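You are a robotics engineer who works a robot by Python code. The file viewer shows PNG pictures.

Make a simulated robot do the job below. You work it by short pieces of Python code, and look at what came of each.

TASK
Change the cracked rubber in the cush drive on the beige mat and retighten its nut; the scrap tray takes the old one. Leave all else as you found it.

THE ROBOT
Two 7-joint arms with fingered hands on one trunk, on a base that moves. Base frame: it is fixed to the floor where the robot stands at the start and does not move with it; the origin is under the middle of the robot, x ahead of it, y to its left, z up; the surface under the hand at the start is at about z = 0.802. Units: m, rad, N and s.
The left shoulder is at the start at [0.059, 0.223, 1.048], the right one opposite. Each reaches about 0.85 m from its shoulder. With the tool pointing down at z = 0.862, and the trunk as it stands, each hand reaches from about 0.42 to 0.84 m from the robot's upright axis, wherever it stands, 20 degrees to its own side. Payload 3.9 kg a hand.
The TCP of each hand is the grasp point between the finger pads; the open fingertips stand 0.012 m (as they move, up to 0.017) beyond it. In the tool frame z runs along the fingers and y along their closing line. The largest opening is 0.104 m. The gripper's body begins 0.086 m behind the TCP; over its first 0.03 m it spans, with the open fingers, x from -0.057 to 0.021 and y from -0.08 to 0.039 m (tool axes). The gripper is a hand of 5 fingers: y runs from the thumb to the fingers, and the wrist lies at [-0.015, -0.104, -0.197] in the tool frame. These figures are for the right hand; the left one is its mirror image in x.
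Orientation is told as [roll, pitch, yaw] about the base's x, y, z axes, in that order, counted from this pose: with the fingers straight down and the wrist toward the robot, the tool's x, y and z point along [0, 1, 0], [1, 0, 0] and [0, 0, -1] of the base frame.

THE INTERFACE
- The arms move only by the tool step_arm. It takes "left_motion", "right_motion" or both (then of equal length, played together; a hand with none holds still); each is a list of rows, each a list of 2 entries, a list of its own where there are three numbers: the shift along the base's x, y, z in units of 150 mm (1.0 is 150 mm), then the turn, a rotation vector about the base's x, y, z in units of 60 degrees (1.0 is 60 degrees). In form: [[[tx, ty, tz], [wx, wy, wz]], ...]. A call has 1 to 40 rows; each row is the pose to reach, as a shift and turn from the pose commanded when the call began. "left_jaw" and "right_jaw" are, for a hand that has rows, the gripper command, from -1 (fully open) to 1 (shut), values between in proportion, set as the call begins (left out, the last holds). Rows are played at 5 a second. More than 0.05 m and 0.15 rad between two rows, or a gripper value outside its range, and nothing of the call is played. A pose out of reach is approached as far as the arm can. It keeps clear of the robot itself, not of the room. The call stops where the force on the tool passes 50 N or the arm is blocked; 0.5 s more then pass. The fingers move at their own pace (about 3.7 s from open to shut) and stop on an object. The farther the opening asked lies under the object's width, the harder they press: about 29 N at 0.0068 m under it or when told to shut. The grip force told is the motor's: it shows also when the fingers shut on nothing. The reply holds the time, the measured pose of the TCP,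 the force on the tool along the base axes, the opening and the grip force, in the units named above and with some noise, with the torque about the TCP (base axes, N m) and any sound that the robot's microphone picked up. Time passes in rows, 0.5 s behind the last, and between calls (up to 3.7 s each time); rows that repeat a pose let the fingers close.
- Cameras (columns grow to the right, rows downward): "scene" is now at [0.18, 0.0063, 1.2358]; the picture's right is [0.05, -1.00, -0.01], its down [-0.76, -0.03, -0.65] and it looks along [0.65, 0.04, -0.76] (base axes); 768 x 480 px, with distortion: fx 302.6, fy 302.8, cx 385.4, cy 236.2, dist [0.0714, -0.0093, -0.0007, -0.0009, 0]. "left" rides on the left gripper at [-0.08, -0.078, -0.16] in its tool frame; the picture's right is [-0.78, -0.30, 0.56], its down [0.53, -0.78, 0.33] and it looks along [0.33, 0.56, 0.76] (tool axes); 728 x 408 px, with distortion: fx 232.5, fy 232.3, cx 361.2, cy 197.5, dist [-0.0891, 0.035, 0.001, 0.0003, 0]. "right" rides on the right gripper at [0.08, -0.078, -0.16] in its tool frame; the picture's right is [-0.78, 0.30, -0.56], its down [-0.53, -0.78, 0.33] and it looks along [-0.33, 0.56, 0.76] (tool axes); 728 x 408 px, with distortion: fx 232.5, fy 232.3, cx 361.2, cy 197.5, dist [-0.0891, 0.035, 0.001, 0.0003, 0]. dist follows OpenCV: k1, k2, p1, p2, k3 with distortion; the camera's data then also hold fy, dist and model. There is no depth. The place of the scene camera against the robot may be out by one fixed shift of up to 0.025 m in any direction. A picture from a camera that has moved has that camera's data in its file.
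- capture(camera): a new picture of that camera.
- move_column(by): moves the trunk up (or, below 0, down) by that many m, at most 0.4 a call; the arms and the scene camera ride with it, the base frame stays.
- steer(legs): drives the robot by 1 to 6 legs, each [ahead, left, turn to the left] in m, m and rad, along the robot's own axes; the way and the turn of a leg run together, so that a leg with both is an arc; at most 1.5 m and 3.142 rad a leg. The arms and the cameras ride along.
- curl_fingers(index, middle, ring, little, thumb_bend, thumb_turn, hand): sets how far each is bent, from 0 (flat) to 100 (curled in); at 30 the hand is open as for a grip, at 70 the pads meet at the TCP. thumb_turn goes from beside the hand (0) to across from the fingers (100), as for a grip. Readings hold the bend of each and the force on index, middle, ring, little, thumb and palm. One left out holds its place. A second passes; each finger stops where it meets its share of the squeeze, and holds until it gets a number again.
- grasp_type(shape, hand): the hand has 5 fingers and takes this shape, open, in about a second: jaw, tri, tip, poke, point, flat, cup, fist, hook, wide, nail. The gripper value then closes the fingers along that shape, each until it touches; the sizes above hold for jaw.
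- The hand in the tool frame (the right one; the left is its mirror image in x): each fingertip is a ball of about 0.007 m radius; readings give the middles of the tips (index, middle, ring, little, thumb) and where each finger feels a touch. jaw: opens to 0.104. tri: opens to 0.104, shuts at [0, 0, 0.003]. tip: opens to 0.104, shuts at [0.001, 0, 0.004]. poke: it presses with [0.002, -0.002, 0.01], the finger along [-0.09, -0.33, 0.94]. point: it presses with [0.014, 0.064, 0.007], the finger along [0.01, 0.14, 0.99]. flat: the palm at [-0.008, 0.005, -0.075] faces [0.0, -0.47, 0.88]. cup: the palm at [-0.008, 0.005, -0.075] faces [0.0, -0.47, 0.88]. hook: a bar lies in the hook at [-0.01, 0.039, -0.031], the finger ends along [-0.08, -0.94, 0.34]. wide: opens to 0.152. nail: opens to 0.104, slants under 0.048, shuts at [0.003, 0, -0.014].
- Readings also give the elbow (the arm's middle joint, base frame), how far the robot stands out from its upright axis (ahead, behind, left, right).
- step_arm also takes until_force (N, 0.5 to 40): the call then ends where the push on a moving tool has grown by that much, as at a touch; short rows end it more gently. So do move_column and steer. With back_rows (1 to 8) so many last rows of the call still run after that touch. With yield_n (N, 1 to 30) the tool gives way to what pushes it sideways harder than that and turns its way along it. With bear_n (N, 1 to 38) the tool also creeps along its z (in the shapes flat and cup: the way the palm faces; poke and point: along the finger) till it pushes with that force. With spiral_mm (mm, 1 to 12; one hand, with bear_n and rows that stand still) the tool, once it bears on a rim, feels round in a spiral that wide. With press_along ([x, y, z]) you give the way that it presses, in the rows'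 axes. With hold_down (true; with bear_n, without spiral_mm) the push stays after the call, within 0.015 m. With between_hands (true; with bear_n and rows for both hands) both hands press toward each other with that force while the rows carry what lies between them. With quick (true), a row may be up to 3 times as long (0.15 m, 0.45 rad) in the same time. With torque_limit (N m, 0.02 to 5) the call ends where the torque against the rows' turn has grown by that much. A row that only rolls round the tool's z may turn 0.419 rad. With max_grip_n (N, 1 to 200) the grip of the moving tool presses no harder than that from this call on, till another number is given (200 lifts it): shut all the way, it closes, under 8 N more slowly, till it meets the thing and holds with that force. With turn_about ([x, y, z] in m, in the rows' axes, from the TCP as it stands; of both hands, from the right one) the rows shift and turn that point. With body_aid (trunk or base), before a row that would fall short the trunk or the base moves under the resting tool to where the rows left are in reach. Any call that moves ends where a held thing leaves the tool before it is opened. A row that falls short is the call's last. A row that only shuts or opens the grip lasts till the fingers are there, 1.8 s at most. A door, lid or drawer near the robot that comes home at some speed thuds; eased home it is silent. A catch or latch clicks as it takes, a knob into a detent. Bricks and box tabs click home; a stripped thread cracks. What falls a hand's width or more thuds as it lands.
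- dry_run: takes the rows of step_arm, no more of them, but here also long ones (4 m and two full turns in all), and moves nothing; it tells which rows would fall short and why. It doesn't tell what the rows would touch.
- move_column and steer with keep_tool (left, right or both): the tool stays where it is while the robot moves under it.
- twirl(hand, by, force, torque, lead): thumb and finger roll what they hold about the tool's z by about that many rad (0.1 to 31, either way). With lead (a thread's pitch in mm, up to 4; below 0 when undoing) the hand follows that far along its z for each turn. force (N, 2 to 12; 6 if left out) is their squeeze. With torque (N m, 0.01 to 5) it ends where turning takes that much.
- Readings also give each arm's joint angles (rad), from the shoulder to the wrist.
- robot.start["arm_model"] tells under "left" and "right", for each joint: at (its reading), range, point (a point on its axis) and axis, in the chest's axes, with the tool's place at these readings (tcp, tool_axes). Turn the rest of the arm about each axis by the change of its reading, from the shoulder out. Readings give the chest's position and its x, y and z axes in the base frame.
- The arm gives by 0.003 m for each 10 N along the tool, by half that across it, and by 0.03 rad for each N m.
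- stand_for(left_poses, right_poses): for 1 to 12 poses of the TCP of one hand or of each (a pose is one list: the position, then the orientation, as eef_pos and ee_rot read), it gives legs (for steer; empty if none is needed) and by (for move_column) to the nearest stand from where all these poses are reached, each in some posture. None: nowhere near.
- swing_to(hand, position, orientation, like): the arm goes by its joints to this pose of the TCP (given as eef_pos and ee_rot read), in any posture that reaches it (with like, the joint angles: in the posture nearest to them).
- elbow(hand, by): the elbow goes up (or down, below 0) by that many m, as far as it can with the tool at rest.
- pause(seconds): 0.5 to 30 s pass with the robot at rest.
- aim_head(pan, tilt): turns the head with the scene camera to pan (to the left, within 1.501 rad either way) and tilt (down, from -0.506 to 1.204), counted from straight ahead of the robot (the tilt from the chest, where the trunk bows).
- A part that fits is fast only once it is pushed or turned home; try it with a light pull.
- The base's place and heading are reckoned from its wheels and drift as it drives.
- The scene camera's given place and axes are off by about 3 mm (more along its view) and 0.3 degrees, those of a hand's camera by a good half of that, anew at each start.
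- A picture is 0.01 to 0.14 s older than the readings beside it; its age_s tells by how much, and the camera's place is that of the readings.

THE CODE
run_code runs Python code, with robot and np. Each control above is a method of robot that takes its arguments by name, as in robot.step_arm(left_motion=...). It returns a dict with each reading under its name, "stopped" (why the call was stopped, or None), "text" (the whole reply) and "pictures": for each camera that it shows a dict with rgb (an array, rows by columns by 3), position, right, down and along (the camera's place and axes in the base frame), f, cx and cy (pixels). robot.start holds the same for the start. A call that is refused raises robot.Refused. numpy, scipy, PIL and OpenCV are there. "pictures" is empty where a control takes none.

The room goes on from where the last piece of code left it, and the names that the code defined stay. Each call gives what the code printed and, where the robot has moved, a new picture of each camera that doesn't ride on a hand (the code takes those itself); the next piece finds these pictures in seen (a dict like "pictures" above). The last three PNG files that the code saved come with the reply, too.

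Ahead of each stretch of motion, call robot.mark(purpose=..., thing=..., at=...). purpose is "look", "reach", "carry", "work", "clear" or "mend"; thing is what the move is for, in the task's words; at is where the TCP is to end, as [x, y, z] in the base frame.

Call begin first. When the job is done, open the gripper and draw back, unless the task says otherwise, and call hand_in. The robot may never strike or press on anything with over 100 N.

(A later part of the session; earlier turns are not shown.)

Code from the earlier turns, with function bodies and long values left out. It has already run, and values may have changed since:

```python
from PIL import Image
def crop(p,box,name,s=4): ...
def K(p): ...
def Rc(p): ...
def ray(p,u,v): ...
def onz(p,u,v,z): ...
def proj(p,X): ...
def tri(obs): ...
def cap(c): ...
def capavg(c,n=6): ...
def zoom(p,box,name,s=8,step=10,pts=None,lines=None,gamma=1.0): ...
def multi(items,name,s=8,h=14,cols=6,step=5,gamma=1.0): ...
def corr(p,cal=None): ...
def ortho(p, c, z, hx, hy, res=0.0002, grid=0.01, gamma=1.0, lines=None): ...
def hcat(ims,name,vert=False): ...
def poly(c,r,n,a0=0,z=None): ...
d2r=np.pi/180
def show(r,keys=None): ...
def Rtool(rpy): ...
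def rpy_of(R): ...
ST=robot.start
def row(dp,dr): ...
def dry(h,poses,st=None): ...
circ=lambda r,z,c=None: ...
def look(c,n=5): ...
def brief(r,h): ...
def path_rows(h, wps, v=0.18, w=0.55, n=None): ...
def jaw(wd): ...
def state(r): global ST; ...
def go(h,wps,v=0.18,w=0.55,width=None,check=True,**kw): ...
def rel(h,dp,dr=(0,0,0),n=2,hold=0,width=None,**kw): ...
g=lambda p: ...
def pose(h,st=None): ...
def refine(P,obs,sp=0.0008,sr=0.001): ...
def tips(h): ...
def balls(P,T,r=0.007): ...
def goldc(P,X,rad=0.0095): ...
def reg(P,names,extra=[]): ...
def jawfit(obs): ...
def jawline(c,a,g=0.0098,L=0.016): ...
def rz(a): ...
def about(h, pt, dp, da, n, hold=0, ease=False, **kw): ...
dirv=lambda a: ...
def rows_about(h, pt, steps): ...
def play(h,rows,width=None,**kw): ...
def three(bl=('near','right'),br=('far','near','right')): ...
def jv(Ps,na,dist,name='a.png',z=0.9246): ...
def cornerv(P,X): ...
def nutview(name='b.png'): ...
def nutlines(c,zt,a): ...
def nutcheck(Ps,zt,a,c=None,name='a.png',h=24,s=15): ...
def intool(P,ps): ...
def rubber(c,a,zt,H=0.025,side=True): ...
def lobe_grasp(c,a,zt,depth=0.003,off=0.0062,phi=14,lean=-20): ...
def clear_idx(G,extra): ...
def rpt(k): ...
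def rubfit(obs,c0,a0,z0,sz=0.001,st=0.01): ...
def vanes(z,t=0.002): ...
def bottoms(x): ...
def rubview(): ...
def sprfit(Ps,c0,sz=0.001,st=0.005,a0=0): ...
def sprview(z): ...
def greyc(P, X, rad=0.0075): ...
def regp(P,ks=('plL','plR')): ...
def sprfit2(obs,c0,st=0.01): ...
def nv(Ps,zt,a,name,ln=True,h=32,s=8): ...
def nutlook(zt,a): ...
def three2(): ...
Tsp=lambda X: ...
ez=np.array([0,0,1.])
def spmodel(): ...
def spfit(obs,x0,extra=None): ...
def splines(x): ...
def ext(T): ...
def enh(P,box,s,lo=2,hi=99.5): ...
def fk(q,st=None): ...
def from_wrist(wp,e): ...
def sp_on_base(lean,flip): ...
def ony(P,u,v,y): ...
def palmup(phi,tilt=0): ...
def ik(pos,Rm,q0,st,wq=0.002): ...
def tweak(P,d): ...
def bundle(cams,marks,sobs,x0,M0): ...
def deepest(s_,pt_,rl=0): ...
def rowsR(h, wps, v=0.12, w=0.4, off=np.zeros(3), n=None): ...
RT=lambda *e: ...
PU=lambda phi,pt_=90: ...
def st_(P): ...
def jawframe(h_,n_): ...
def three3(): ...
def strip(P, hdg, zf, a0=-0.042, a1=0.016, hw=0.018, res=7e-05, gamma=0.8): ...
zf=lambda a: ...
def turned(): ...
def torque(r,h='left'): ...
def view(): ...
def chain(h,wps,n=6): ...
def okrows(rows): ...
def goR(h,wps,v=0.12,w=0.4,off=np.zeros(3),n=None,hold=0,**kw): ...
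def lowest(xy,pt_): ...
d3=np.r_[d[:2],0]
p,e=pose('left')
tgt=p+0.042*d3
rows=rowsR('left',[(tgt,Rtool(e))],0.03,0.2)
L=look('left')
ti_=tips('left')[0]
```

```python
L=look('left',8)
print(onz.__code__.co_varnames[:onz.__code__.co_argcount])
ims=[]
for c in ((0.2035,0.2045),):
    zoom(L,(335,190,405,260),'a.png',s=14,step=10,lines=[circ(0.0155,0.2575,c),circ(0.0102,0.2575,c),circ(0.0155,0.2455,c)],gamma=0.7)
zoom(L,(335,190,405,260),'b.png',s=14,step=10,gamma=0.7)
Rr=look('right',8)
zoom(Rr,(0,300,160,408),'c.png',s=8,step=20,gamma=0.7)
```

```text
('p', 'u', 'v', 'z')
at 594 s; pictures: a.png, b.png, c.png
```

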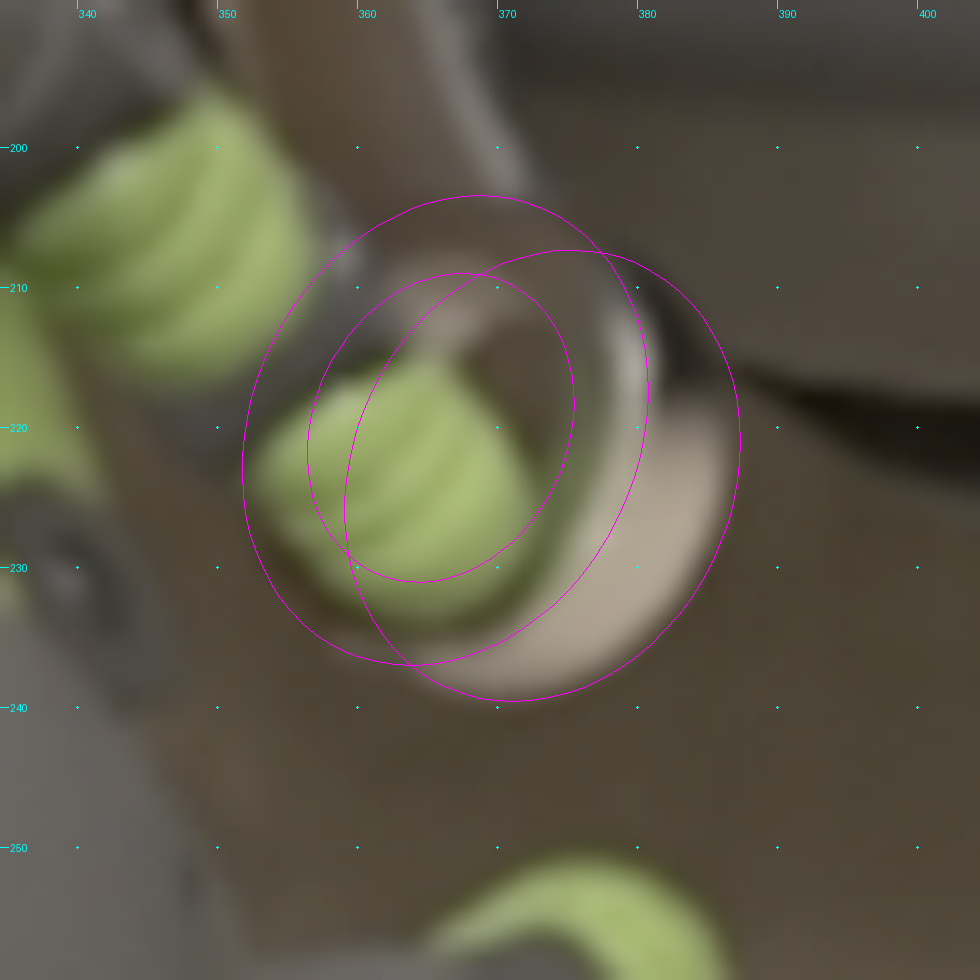

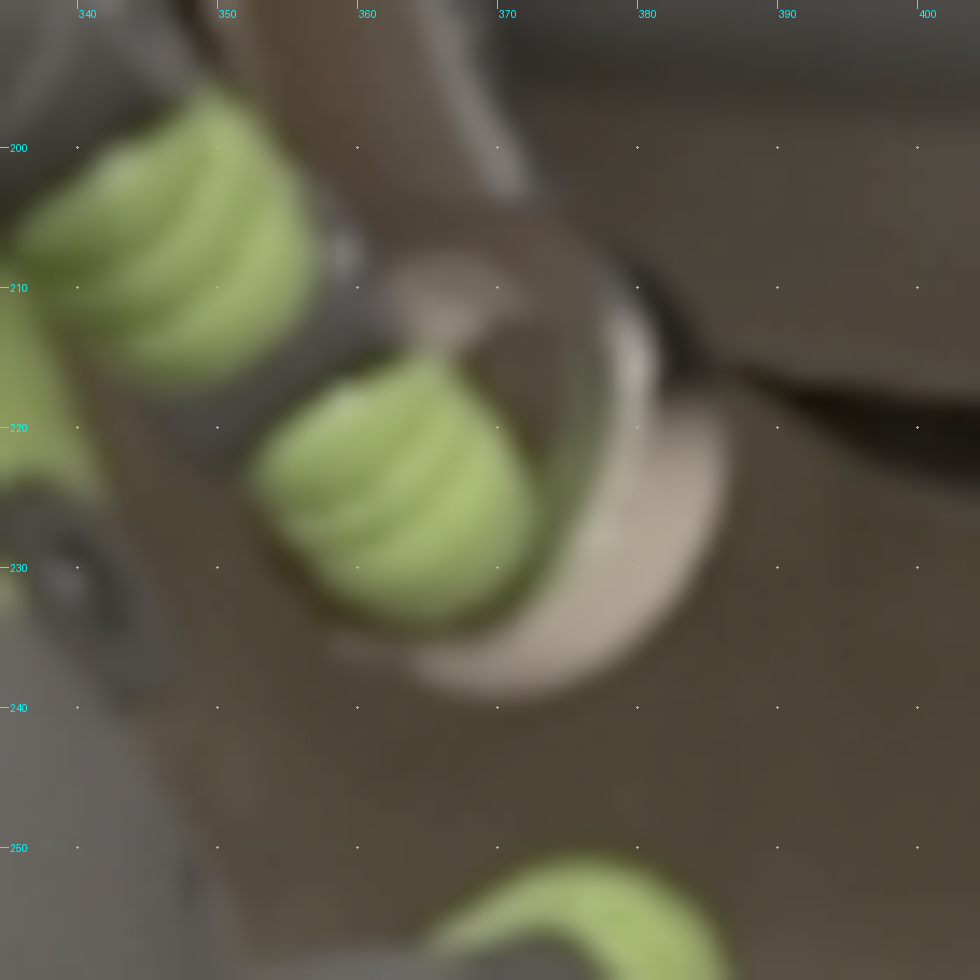

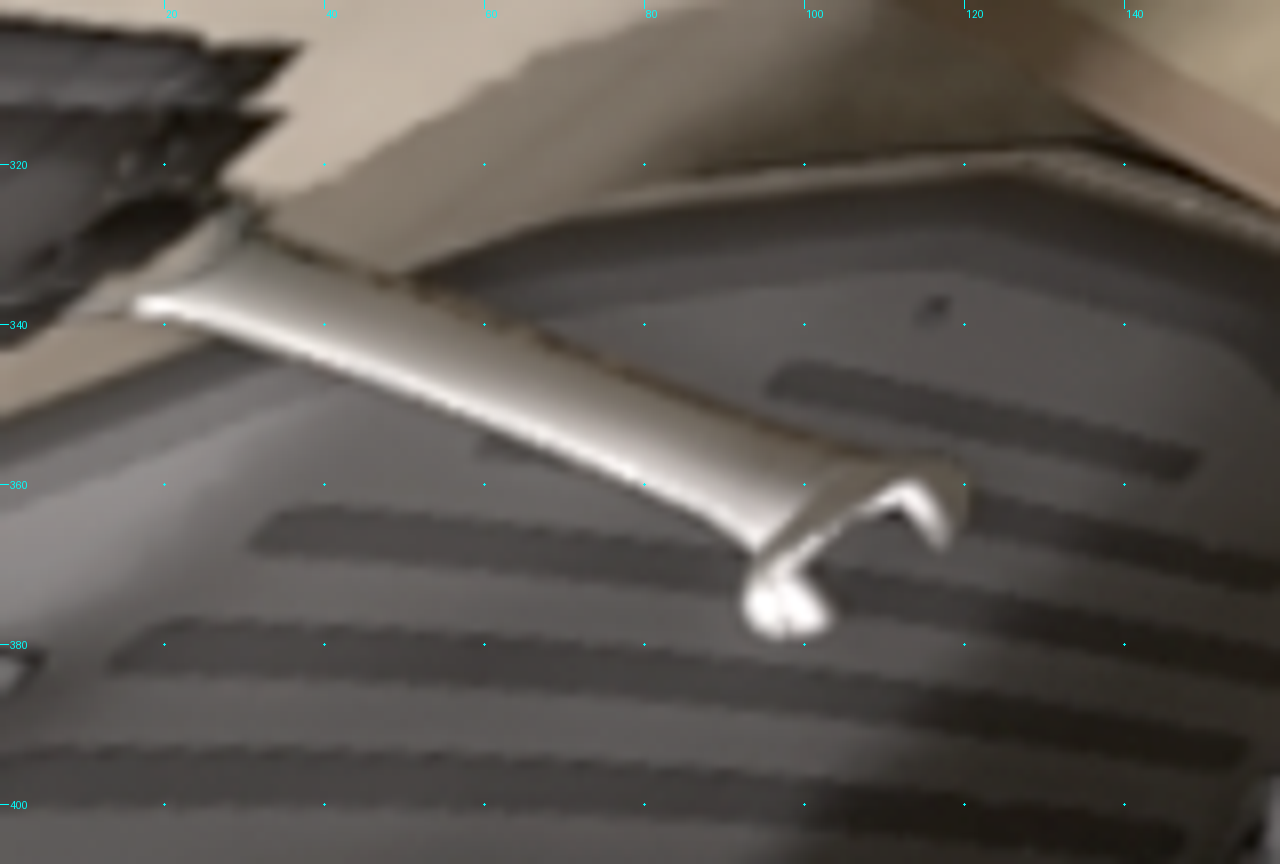

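```python
Pring=np.array([0.2045,0.206,0.2575])
ti=np.array([-0.0008,0.016,0.0038])
print(ST['left_fingertips'])
for pt_ in (-13,):
  for z in (0.255,0.25,0.245,0.24,0.237):
    rows=rowsR('left',[(np.r_[Pring[:2],0.262],RT(0,pt_,-96.5)),(np.r_[Pring[:2],z],RT(0,pt_,-96.5))],0.02,0.2,off=ti)
    print(pt_,z,len(rows),robot.dry_run(left_motion=rows)['text'][:330])
print(ST['trunk travel left (down, up)'])
```

```text
[[0.0, 0.0166, 0.0032], [0.0094, -0.0041, -0.0474], [0.0249, -0.0069, -0.0552], [0.0373, -0.0085, -0.0612], [-0.0003, -0.017, 0.0033]]
-13 0.255 9 every row is in reach
left fingertips at the last pose, as now bent (base frame): [[0.206, 0.206, 0.255], [0.218, 0.237, 0.3], [0.235, 0.24, 0.307], [0.247, 0.241, 0.313], [0.209, 0.239, 0.248]]
-13 0.25 10 every row is in reach
left fingertips at the last pose, as now bent (base frame): [[0.206, 0.206, 0.25], [0.218, 0.237, 0.295], [0.235, 0.24, 0.302], [0.247, 0.241, 0.308], [0.209, 0.239, 0.243]]
-13 0.245 11 every row is in reach
left fingertips at the last pose, as now bent (base frame): [[0.206, 0.206, 0.245], [0.218, 0.237, 0.29], [0.235, 0.24, 0.297], [0.247, 0.241, 0.303], [0.209, 0.239, 0.238]]
-13 0.24 13 every row is in reach
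left fingertips at the last pose, as now bent (base frame): [[0.206, 0.206, 0.24], [0.218, 0.237, 0.285], [0.235, 0.24, 0.292], [0.247, 0.241, 0.298], [0.209, 0.239, 0.233]]
-13 0.237 13 every row is in reach
left fingertips at the last pose, as now bent (base frame): [[0.206, 0.206, 0.237], [0.218, 0.237, 0.282], [0.235, 0.24, 0.289], [0.247, 0.241, 0.295], [0.209, 0.239, 0.23]]
[-0.111, 0.281]
at 594 s; pictures: scene
```

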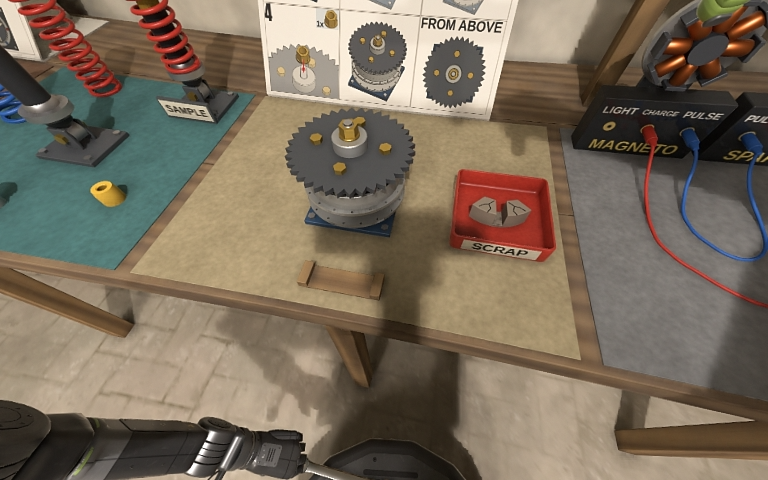

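```python
Rm=RT(0,-13,-96.5)
robot.mark(purpose='mend',thing='spanner',at=(np.r_[Pring[:2],0.24]-Rm@ti).tolist())
r=goR('left',[(np.r_[Pring[:2],0.261],Rm),(np.r_[Pring[:2],0.252],Rm)],0.015,0.2,off=ti)
L=look('left',8); print(tips('left'))
ti_=tips('left')[0]
zoom(L,(280,60,440,280),'a.png',s=5,step=20,gamma=0.7)
zoom(L,(325,185,405,265),'b.png',s=12,step=10,lines=[circ(0.0155,0.2575,Pring[:2]),circ(0.0102,0.2575,Pring[:2]),circ(0.0155,0.2455,Pring[:2])],gamma=0.7)
print(ST['left_joint angles'],ST['left_elbow'],ST['left_fingertips'])
```

```text
t 596.8 left pos [0.2059, 0.2233, 0.2524] rot [0.0, -12.83, -96.37] F [0.1, 0.7, -0.5] M [0.01, -0.01, -0.04] w 0.0177 g 0.1 ff [0.0, 0.1, 0.0, 0.0, 0.0, 0.0] stop None
    {"left joints allow a turn about the tool's z of": [3.491, -1.571]}
[[0.20537647 0.20659736 0.25237804]
 [0.21808355 0.23659151 0.29757242]
 [0.23398305 0.23930651 0.30455558]
 [0.24662749 0.24080537 0.31005027]
 [0.20858946 0.23897549 0.24527357]]
[0.723, 0.621, -2.025, 0.853, 0.143, 0.717, 0.178] [0.1997, 0.4015, 0.721] [[0.0001, 0.0163, 0.0036], [0.0094, -0.0041, -0.0474], [0.0249, -0.0069, -0.0552], [0.0373, -0.0085, -0.0612], [-0.0003, -0.017, 0.0033]]
at 597 s; pictures: scene, a.png, b.png
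```

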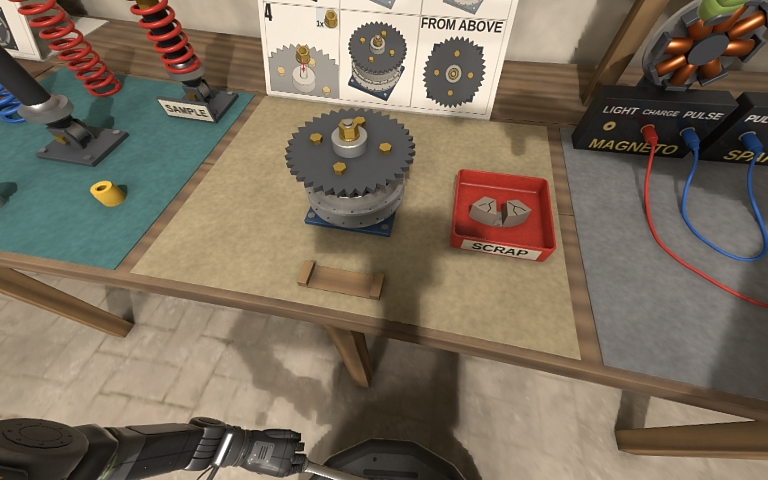

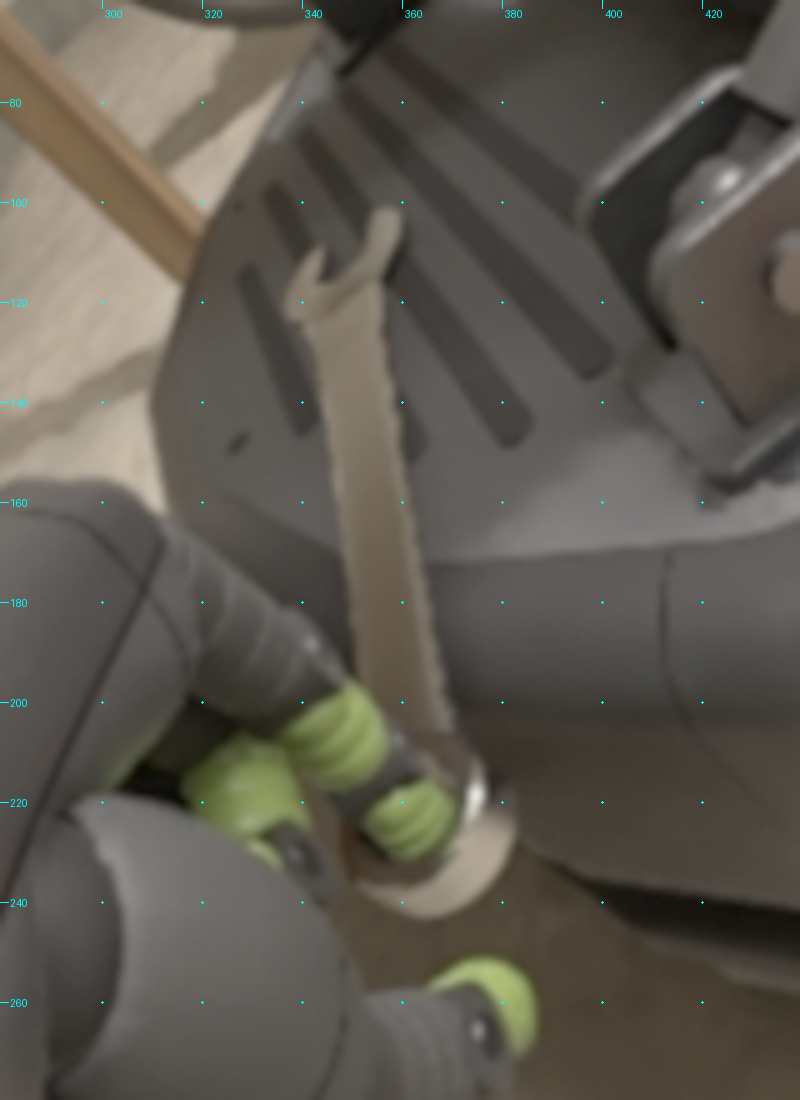

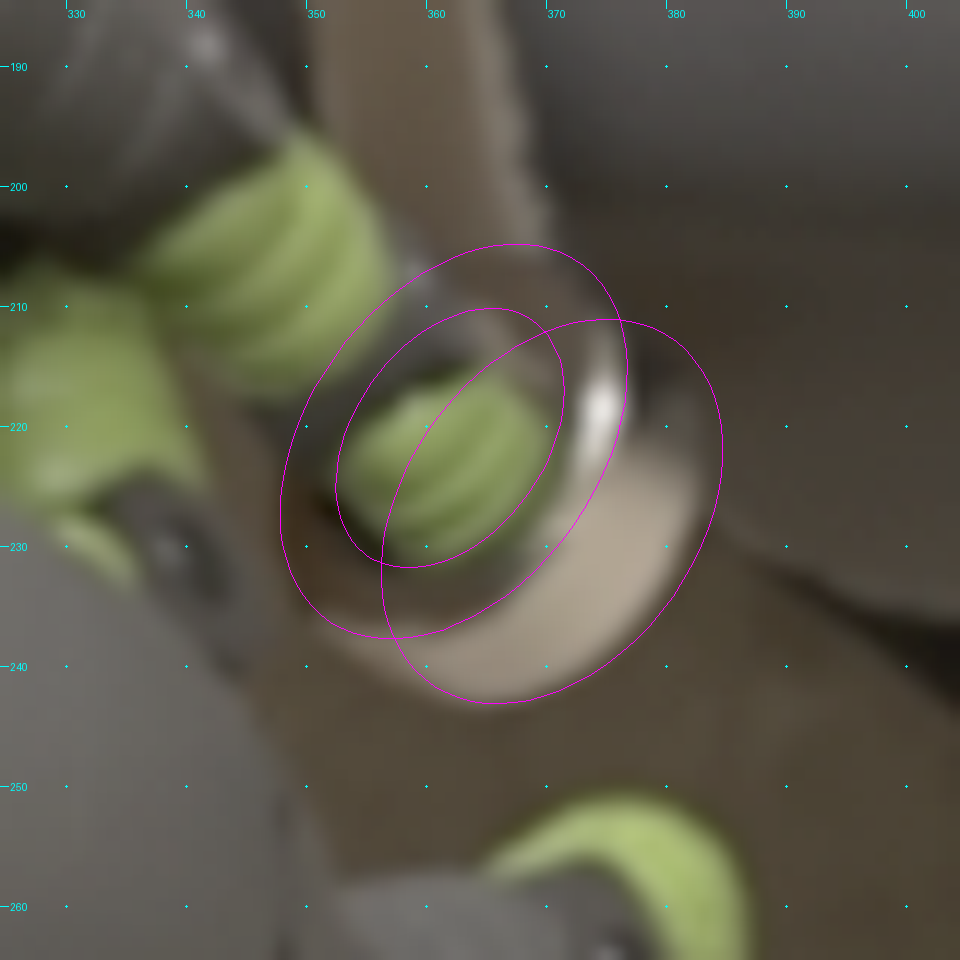

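```python
r=rel('left',(0,0,-0.0125),n=5,until_force=2.0)
L=look('left',8); print(tips('left'))
zoom(L,(280,60,440,280),'a.png',s=5,step=20,gamma=0.7)
zoom(L,(325,185,405,265),'b.png',s=12,step=10,lines=[circ(0.0155,0.2575,Pring[:2]),circ(0.0102,0.2575,Pring[:2]),circ(0.0155,0.2455,Pring[:2])],gamma=0.7)
print(ST['left_joint angles'],ST['left_elbow'],ST['left_fingertips'])
```

```text
t 598.3 left pos [0.2085, 0.2239, 0.2394] rot [0.0, -12.83, -96.37] F [1.3, -0.3, -0.1] M [0.0, 0.0, 0.01] w 0.0177 g 0.1 ff [1.5, 0.0, 0.1, 0.0, 0.1, 0.0] stop None
    {'left_touch': [[-0.001, 0.0314, -0.0195], None, None, None, None], "left joints allow a turn about the tool's z of": [3.491, -1.745]}
[[0.20665603 0.20834655 0.23864927]
 [0.21903355 0.23719151 0.28452242]
 [0.23493305 0.23990651 0.29150558]
 [0.24757749 0.24140537 0.29700027]
 [0.20953946 0.23957549 0.23222357]]
[0.693, 0.569, -2.014, 0.744, 0.147, 0.77, 0.182] [0.1942, 0.3824, 0.7096] [[0.0003, 0.015, 0.004], [0.0094, -0.0041, -0.0474], [0.0249, -0.0069, -0.0552], [0.0373, -0.0085, -0.0612], [-0.0003, -0.017, 0.0033]]
at 598 s; pictures: scene, a.png, b.png
```

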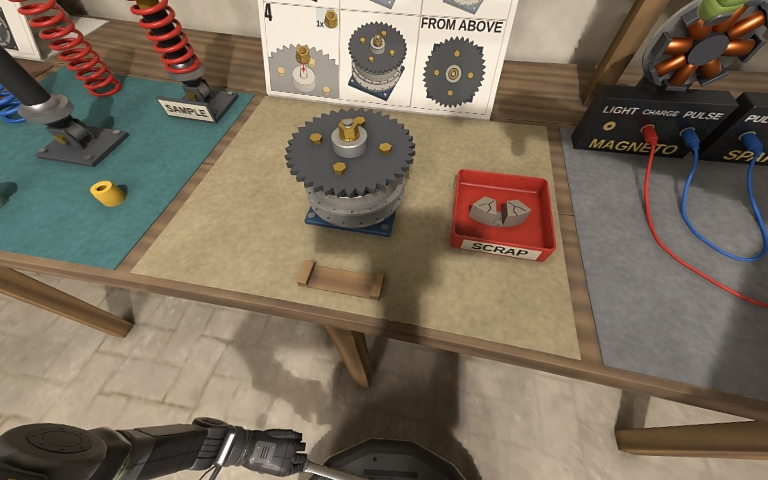

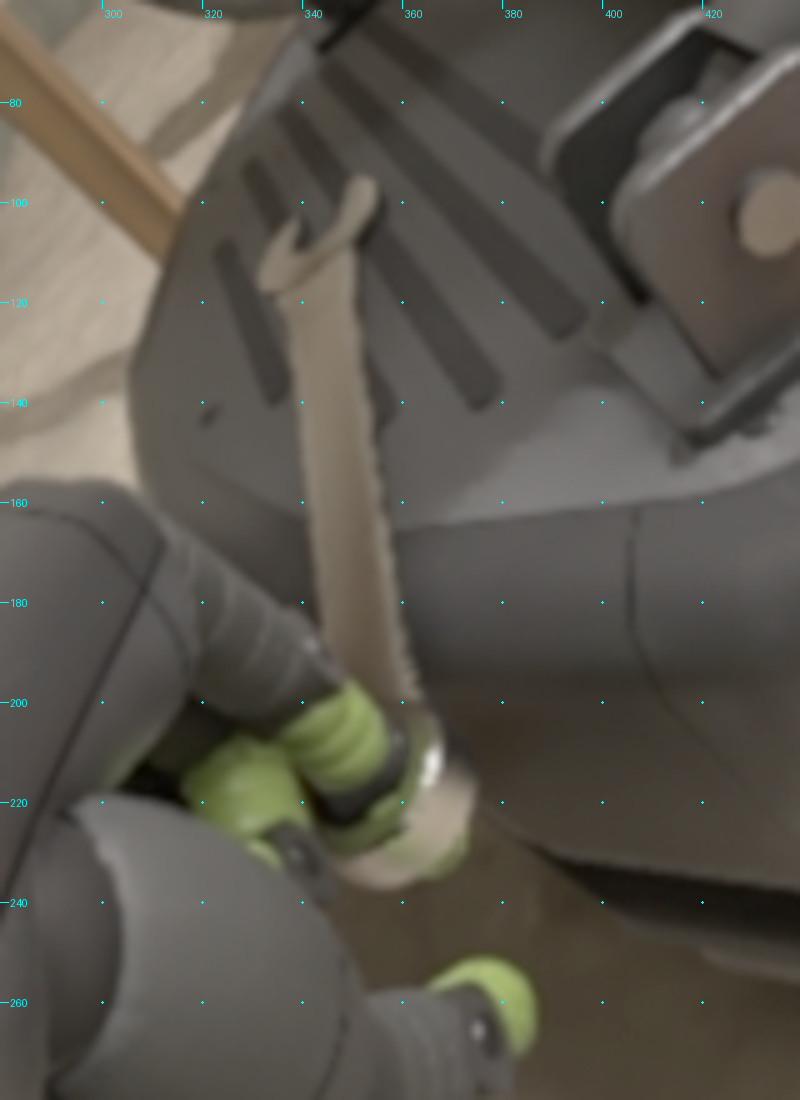

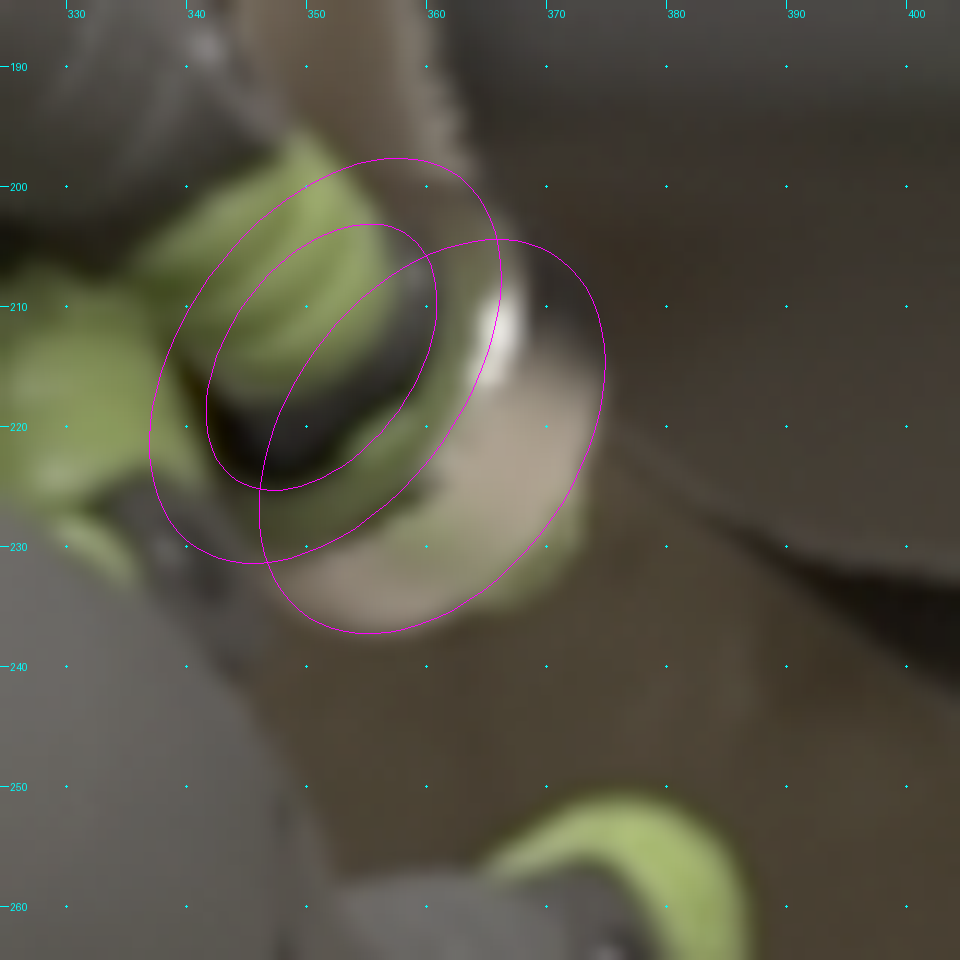

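```python
r=rel('left',tuple(0.003*dirv(-96.5)),n=3,hold=3,width=0.0,max_grip_n=200)
L=look('left',8); print(tips('left'))
zoom(L,(280,60,440,280),'a.png',s=5,step=20,gamma=0.7)
zoom(L,(325,185,405,265),'b.png',s=12,step=10,gamma=0.7)
print(ST['left_joint angles'],ST['left_elbow'],ST['left_fingertips'],ST['left_bend'])
```

```text
t 600.0 left pos [0.207, 0.2204, 0.2387] rot [0.0, -12.83, -96.37] F [-0.1, -0.8, 0.7] M [0.01, -0.01, -0.03] w 0.0005 g 13.3 ff [0.1, 0.0, 0.0, 0.0, 0.0, 0.0] stop None
    {'left_mean force': [-0.28, -0.38, 0.2], 'right_mean force': [0.17, -0.28, 0.13], "left joints allow a turn about the tool's z of": [3.491, -1.745]}
[[0.20488162 0.21506346 0.23693691]
 [0.21729126 0.23428395 0.28991137]
 [0.23388444 0.23780447 0.29669461]
 [0.24541603 0.23834841 0.30243365]
 [0.21090539 0.22215122 0.23702595]]
[0.689, 0.564, -2.012, 0.745, 0.147, 0.763, 0.182] [0.1949, 0.3838, 0.7088] [[-0.0013, 0.0045, 0.0028], [0.0089, -0.0037, -0.0534], [0.025, -0.0074, -0.0612], [0.0364, -0.0079, -0.0672], [0.0039, -0.003, 0.001]] [71.0, 97.0, 99.0, 100.0, 73.0, 100.0]
at 600 s; pictures: scene, a.png, b.png
```

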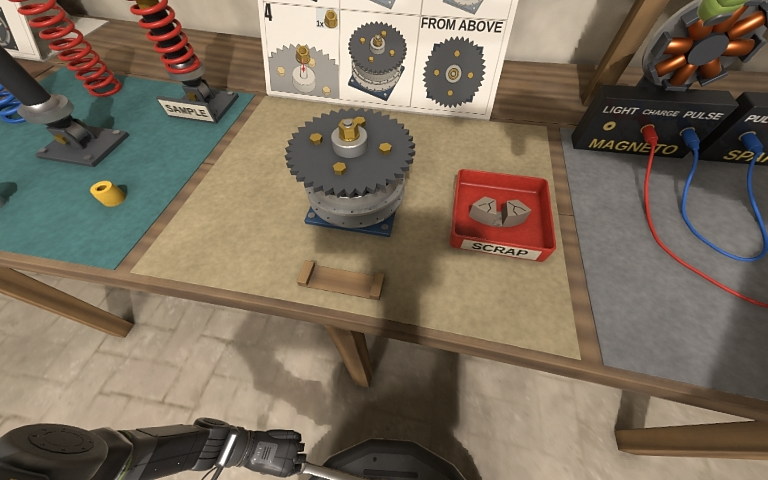

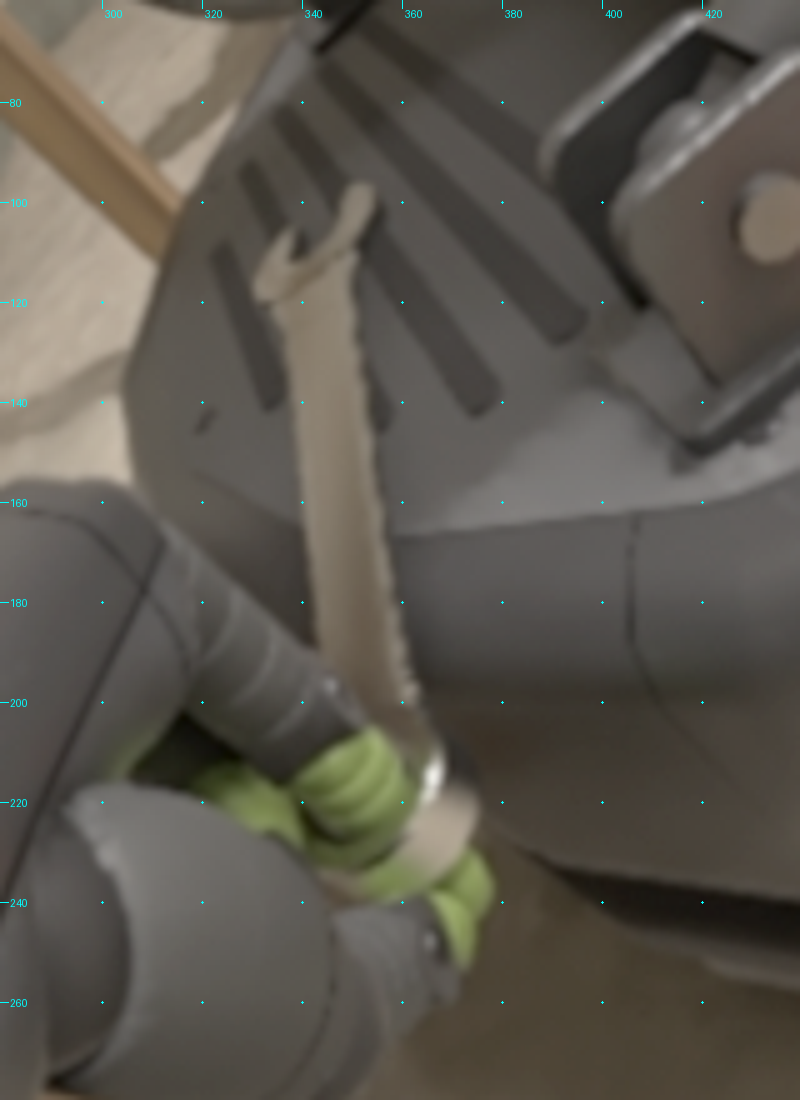

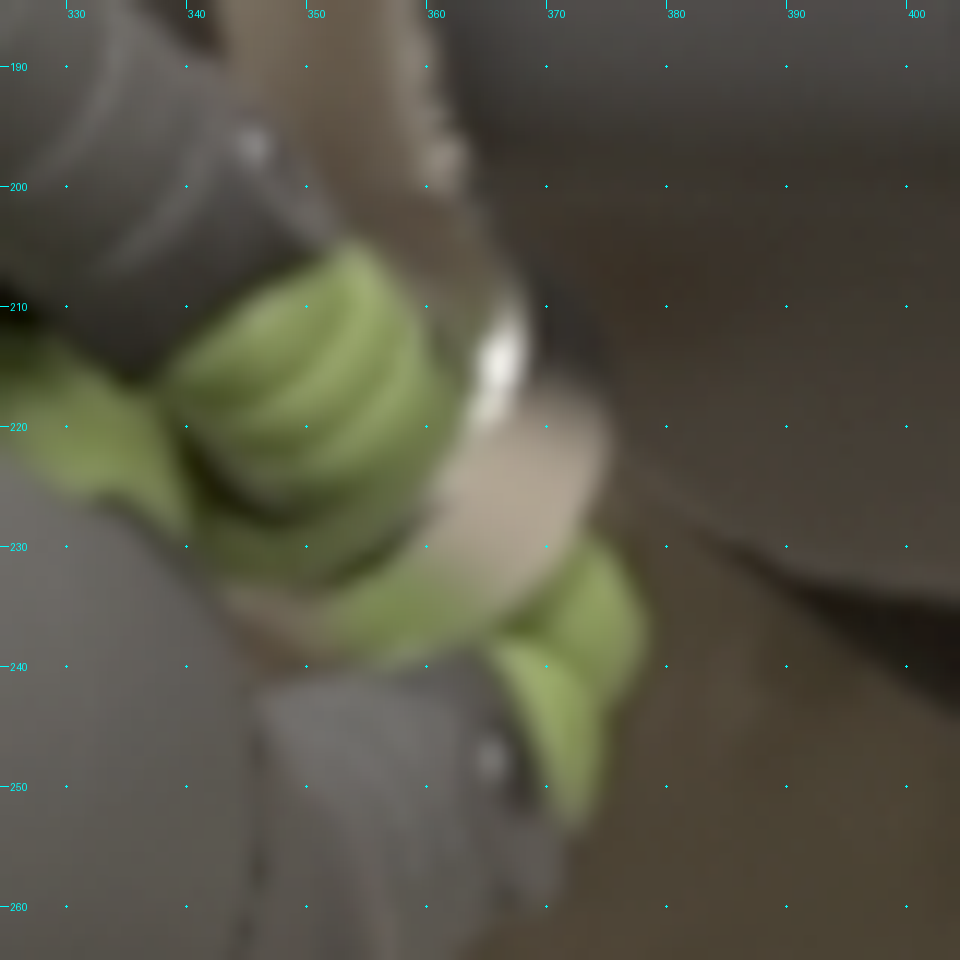

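```python
Jw=onz(L,342,113,0.256); print(Jw)
hd=np.arctan2(Jw[1]-0.209,Jw[0]-0.205)/d2r; print(hd)
p,e=pose('left')
W=[]
for a,pt_ in ((15,0),(30,12),(45,22),(60,28),(75,30),(88,30)):
    slide=0.07*a/90
    q=np.r_[Jw[:2],0.2387]-slide*dirv(hd)-dirv(hd)*0.215*np.cos(a*d2r)+ez*0.222*np.sin(a*d2r)
    W.append((q,RT(0,pt_,-96.5))); print(a,q.round(3))
    rows=rowsR('left',W,0.08,0.3)
    print('  ',len(rows),robot.dry_run(left_motion=rows)['text'][:300])
```

```text
[0.16960278 0.0253349  0.256     ]
-100.90869128318211
15 [0.211 0.241 0.296]
   5 every row is in reach
left fingertips at the last pose, as now bent (base frame): [[0.209, 0.238, 0.294], [0.221, 0.244, 0.351], [0.237, 0.245, 0.358], [0.248, 0.245, 0.364], [0.216, 0.243, 0.296]]
30 [0.209 0.231 0.35 ]
   9 every row is in reach
left fingertips at the last pose, as now bent (base frame): [[0.207, 0.229, 0.347], [0.218, 0.223, 0.404], [0.234, 0.223, 0.411], [0.245, 0.222, 0.418], [0.214, 0.233, 0.35]]
45 [0.205 0.209 0.396]
   12 every row is in reach
left fingertips at the last pose, as now bent (base frame): [[0.203, 0.207, 0.392], [0.213, 0.192, 0.448], [0.229, 0.191, 0.456], [0.239, 0.188, 0.461], [0.21, 0.211, 0.396]]
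60 [0.199 0.177 0.431]
   15 every row is in reach
left fingertips at the last pose, as now bent (base frame): [[0.197, 0.175, 0.427], [0.206, 0.155, 0.481], [0.222, 0.152, 0.489], [0.232, 0.149, 0.495], [0.204, 0.179, 0.432]]
75 [0.191 0.137 0.453]
   18 every row is in reach
left fingertips at the last pose, as now bent (base frame): [[0.19, 0.136, 0.449], [0.198, 0.114, 0.503], [0.214, 0.111, 0.51], [0.225, 0.107, 0.516], [0.196, 0.14, 0.454]]
88 [0.184 0.1   0.461]
   20 every row is in reach
left fingertips at the last pose, as now bent (base frame): [[0.182, 0.099, 0.457], [0.191, 0.076, 0.51], [0.207, 0.073, 0.518], [0.217, 0.07, 0.523], [0.189, 0.102, 0.461]]
at 600 s; pictures: scene
```

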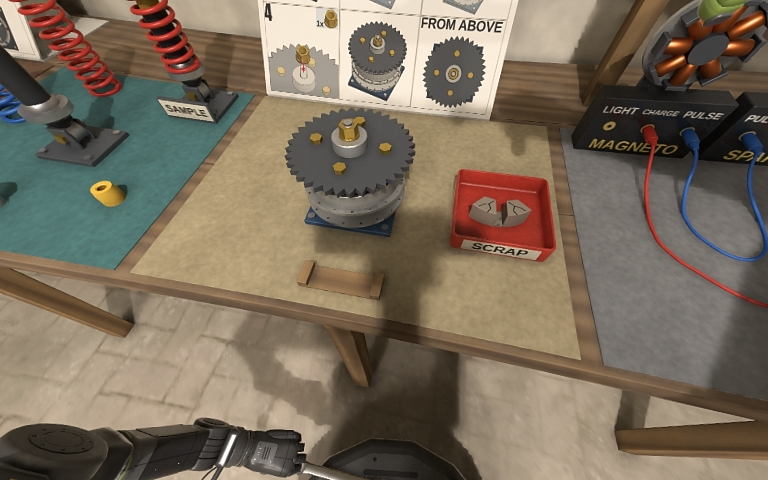

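```python
W=[(np.array([0.207,0.222,0.296]),RT(0,0,-97)),(np.array([0.204,0.207,0.35]),RT(0,12,-98)),(np.array([0.199,0.18,0.396]),RT(0,22,-99))]
robot.mark(purpose='mend',thing='spanner',at=[0.184,0.10,0.49])
r=goR('left',W,0.06,0.25,hold=2)
L=look('left',8); Rr=look('right',8)
Image.fromarray(L['rgb']).resize((1456,816)).save('a.png')
zoom(L,(315,175,415,275),'b.png',s=10,step=10,gamma=0.7)
print(ST['left_joint angles'],ST['left_elbow'],ST['left_fingertips'],ST['left_bend'])
```

```text
t 603.5 left pos [0.2002, 0.1791, 0.3968] rot [-0.23, 21.94, -98.89] F [-0.4, 0.0, -1.3] M [0.0, -0.03, -0.01] w 0.0017 g 28.9 ff [20.0, 11.7, 0.0, 0.1, 28.9, 0.0] stop None
    {'left_mean force': [0.14, -0.15, -0.77], 'left_touch': [[-0.0028, 0.0027, -0.019], [0.0071, 0.0066, -0.0313], None, None, [0.0024, 0.0008, -0.0187]], 'right_mean force': [0.2, 0.16, -0.02], "left joints allow a turn about the tool's z of": [3.491, -3.491]}
[1.134, 0.759, -2.215, 1.984, 0.38, -0.723, 0.11] [0.2681, 0.4375, 0.8037] [[-0.0044, -0.0081, -0.0018], [0.0096, -0.0009, -0.0591], [0.0252, -0.0047, -0.066], [0.0367, -0.0061, -0.0711], [0.0049, 0.0089, -0.0045]] [75.0, 100.0, 100.0, 100.0, 77.0, 100.0]
at 604 s; pictures: scene, a.png, b.png
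```

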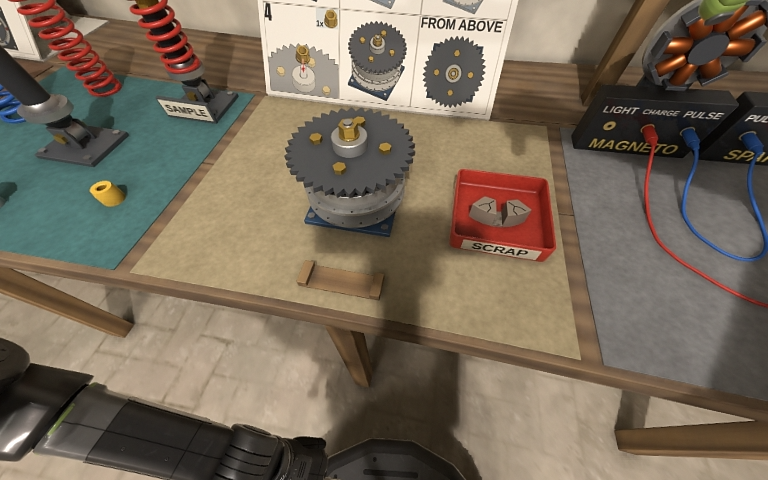

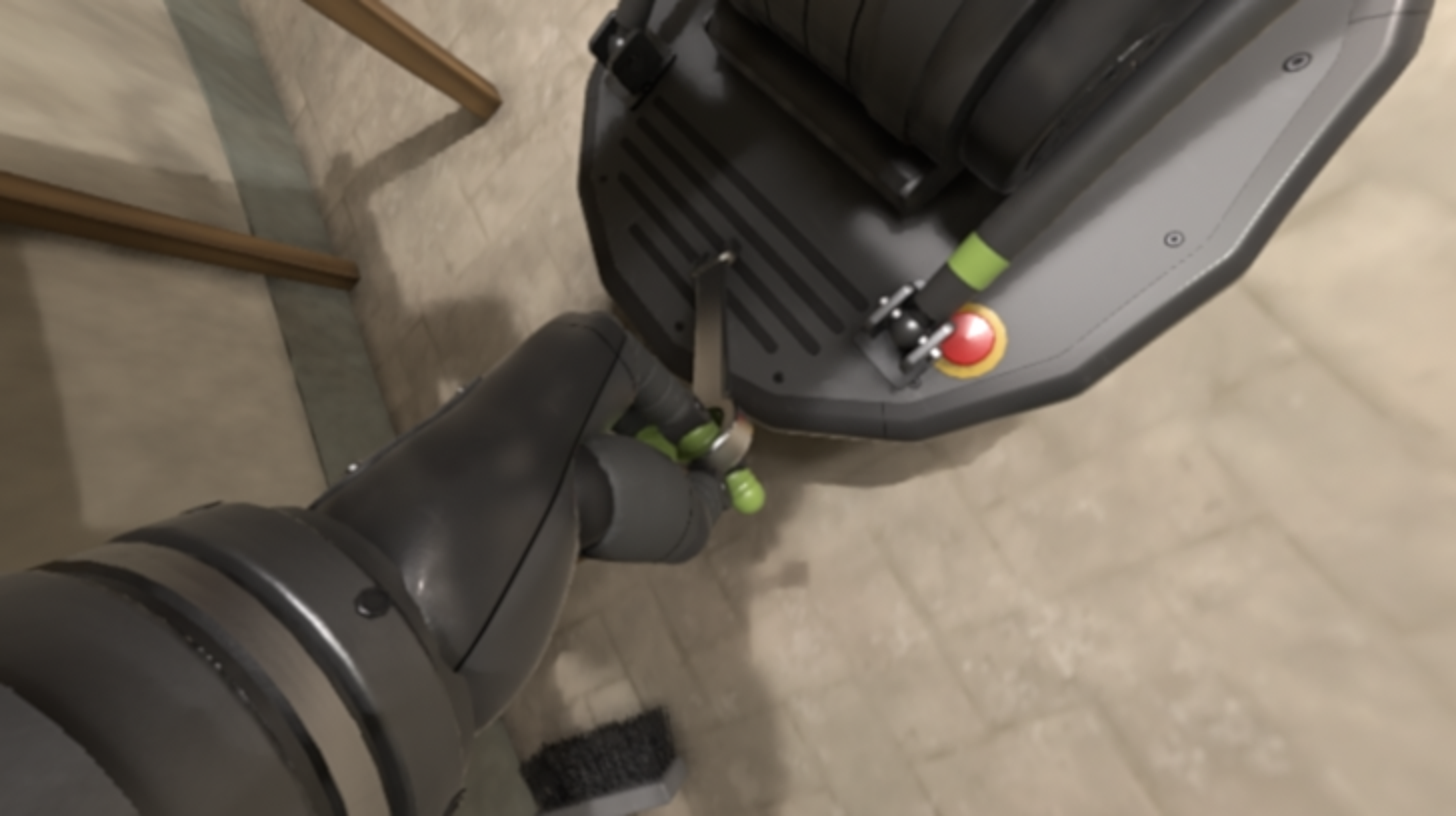

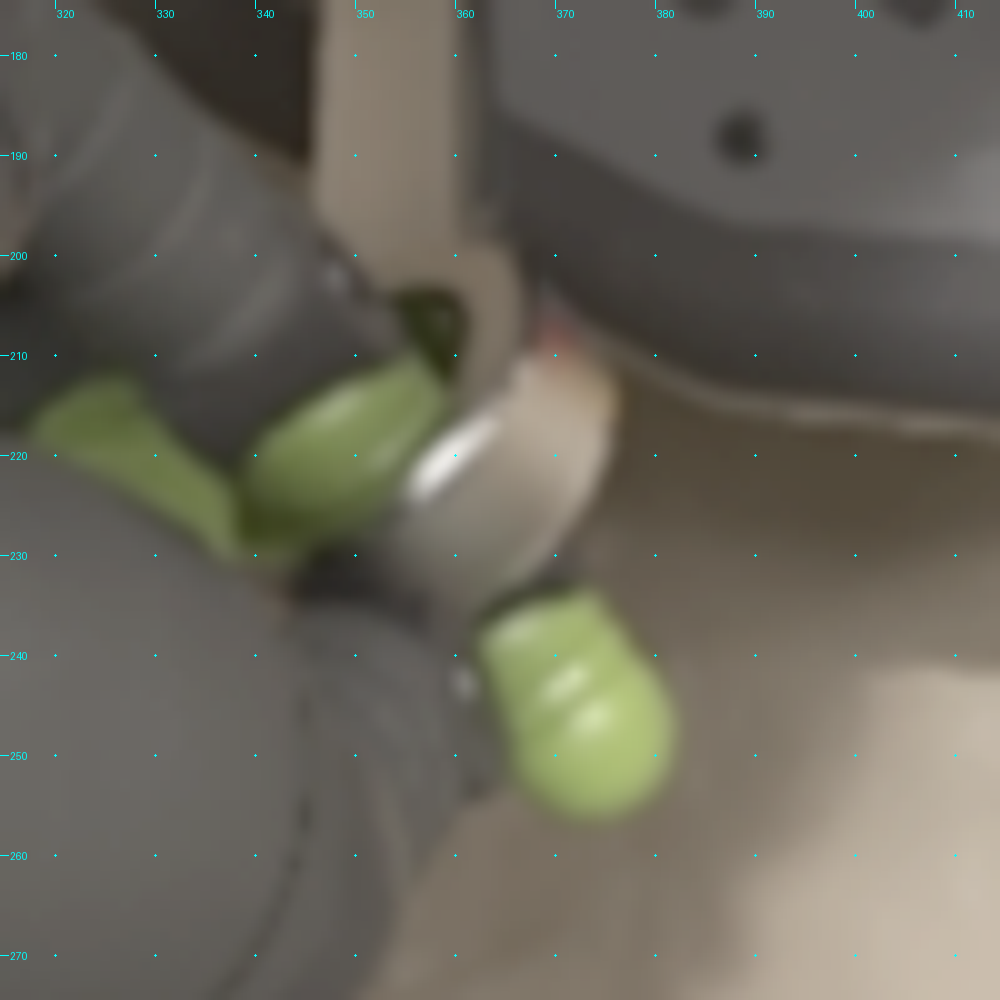

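```python
L0=L
r=goR('left',[(np.array([0.194,0.155,0.45]),RT(0,24,-99))],0.06,0.25,hold=2)
L=look('left',8)
zoom(L0,(315,105,415,275),'a1.png',s=6,step=10,gamma=0.7)
zoom(L,(315,105,415,275),'a2.png',s=6,step=10,gamma=0.7)
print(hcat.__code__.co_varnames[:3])
Image.fromarray(np.hstack([np.array(Image.open('a1.png')),np.array(Image.open('a2.png'))])).save('a.png')
print(ST['left_joint angles'],ST['left_elbow'],ST['left_fingertips'],ST['left_bend'])
```

```text
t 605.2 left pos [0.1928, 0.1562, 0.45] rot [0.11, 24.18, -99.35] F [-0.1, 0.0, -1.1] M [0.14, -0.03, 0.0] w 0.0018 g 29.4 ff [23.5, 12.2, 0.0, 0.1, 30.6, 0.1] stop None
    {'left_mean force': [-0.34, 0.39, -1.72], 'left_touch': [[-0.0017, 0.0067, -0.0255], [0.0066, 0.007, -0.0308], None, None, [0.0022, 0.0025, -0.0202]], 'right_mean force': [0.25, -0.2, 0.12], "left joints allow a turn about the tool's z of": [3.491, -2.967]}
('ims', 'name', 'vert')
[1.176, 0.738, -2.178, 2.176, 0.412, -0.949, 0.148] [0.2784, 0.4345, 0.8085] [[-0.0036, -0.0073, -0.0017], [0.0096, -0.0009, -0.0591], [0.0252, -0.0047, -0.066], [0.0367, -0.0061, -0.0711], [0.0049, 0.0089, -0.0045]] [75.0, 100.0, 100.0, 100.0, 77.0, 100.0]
at 605 s; pictures: scene, a1.png, a2.png, a.png
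```

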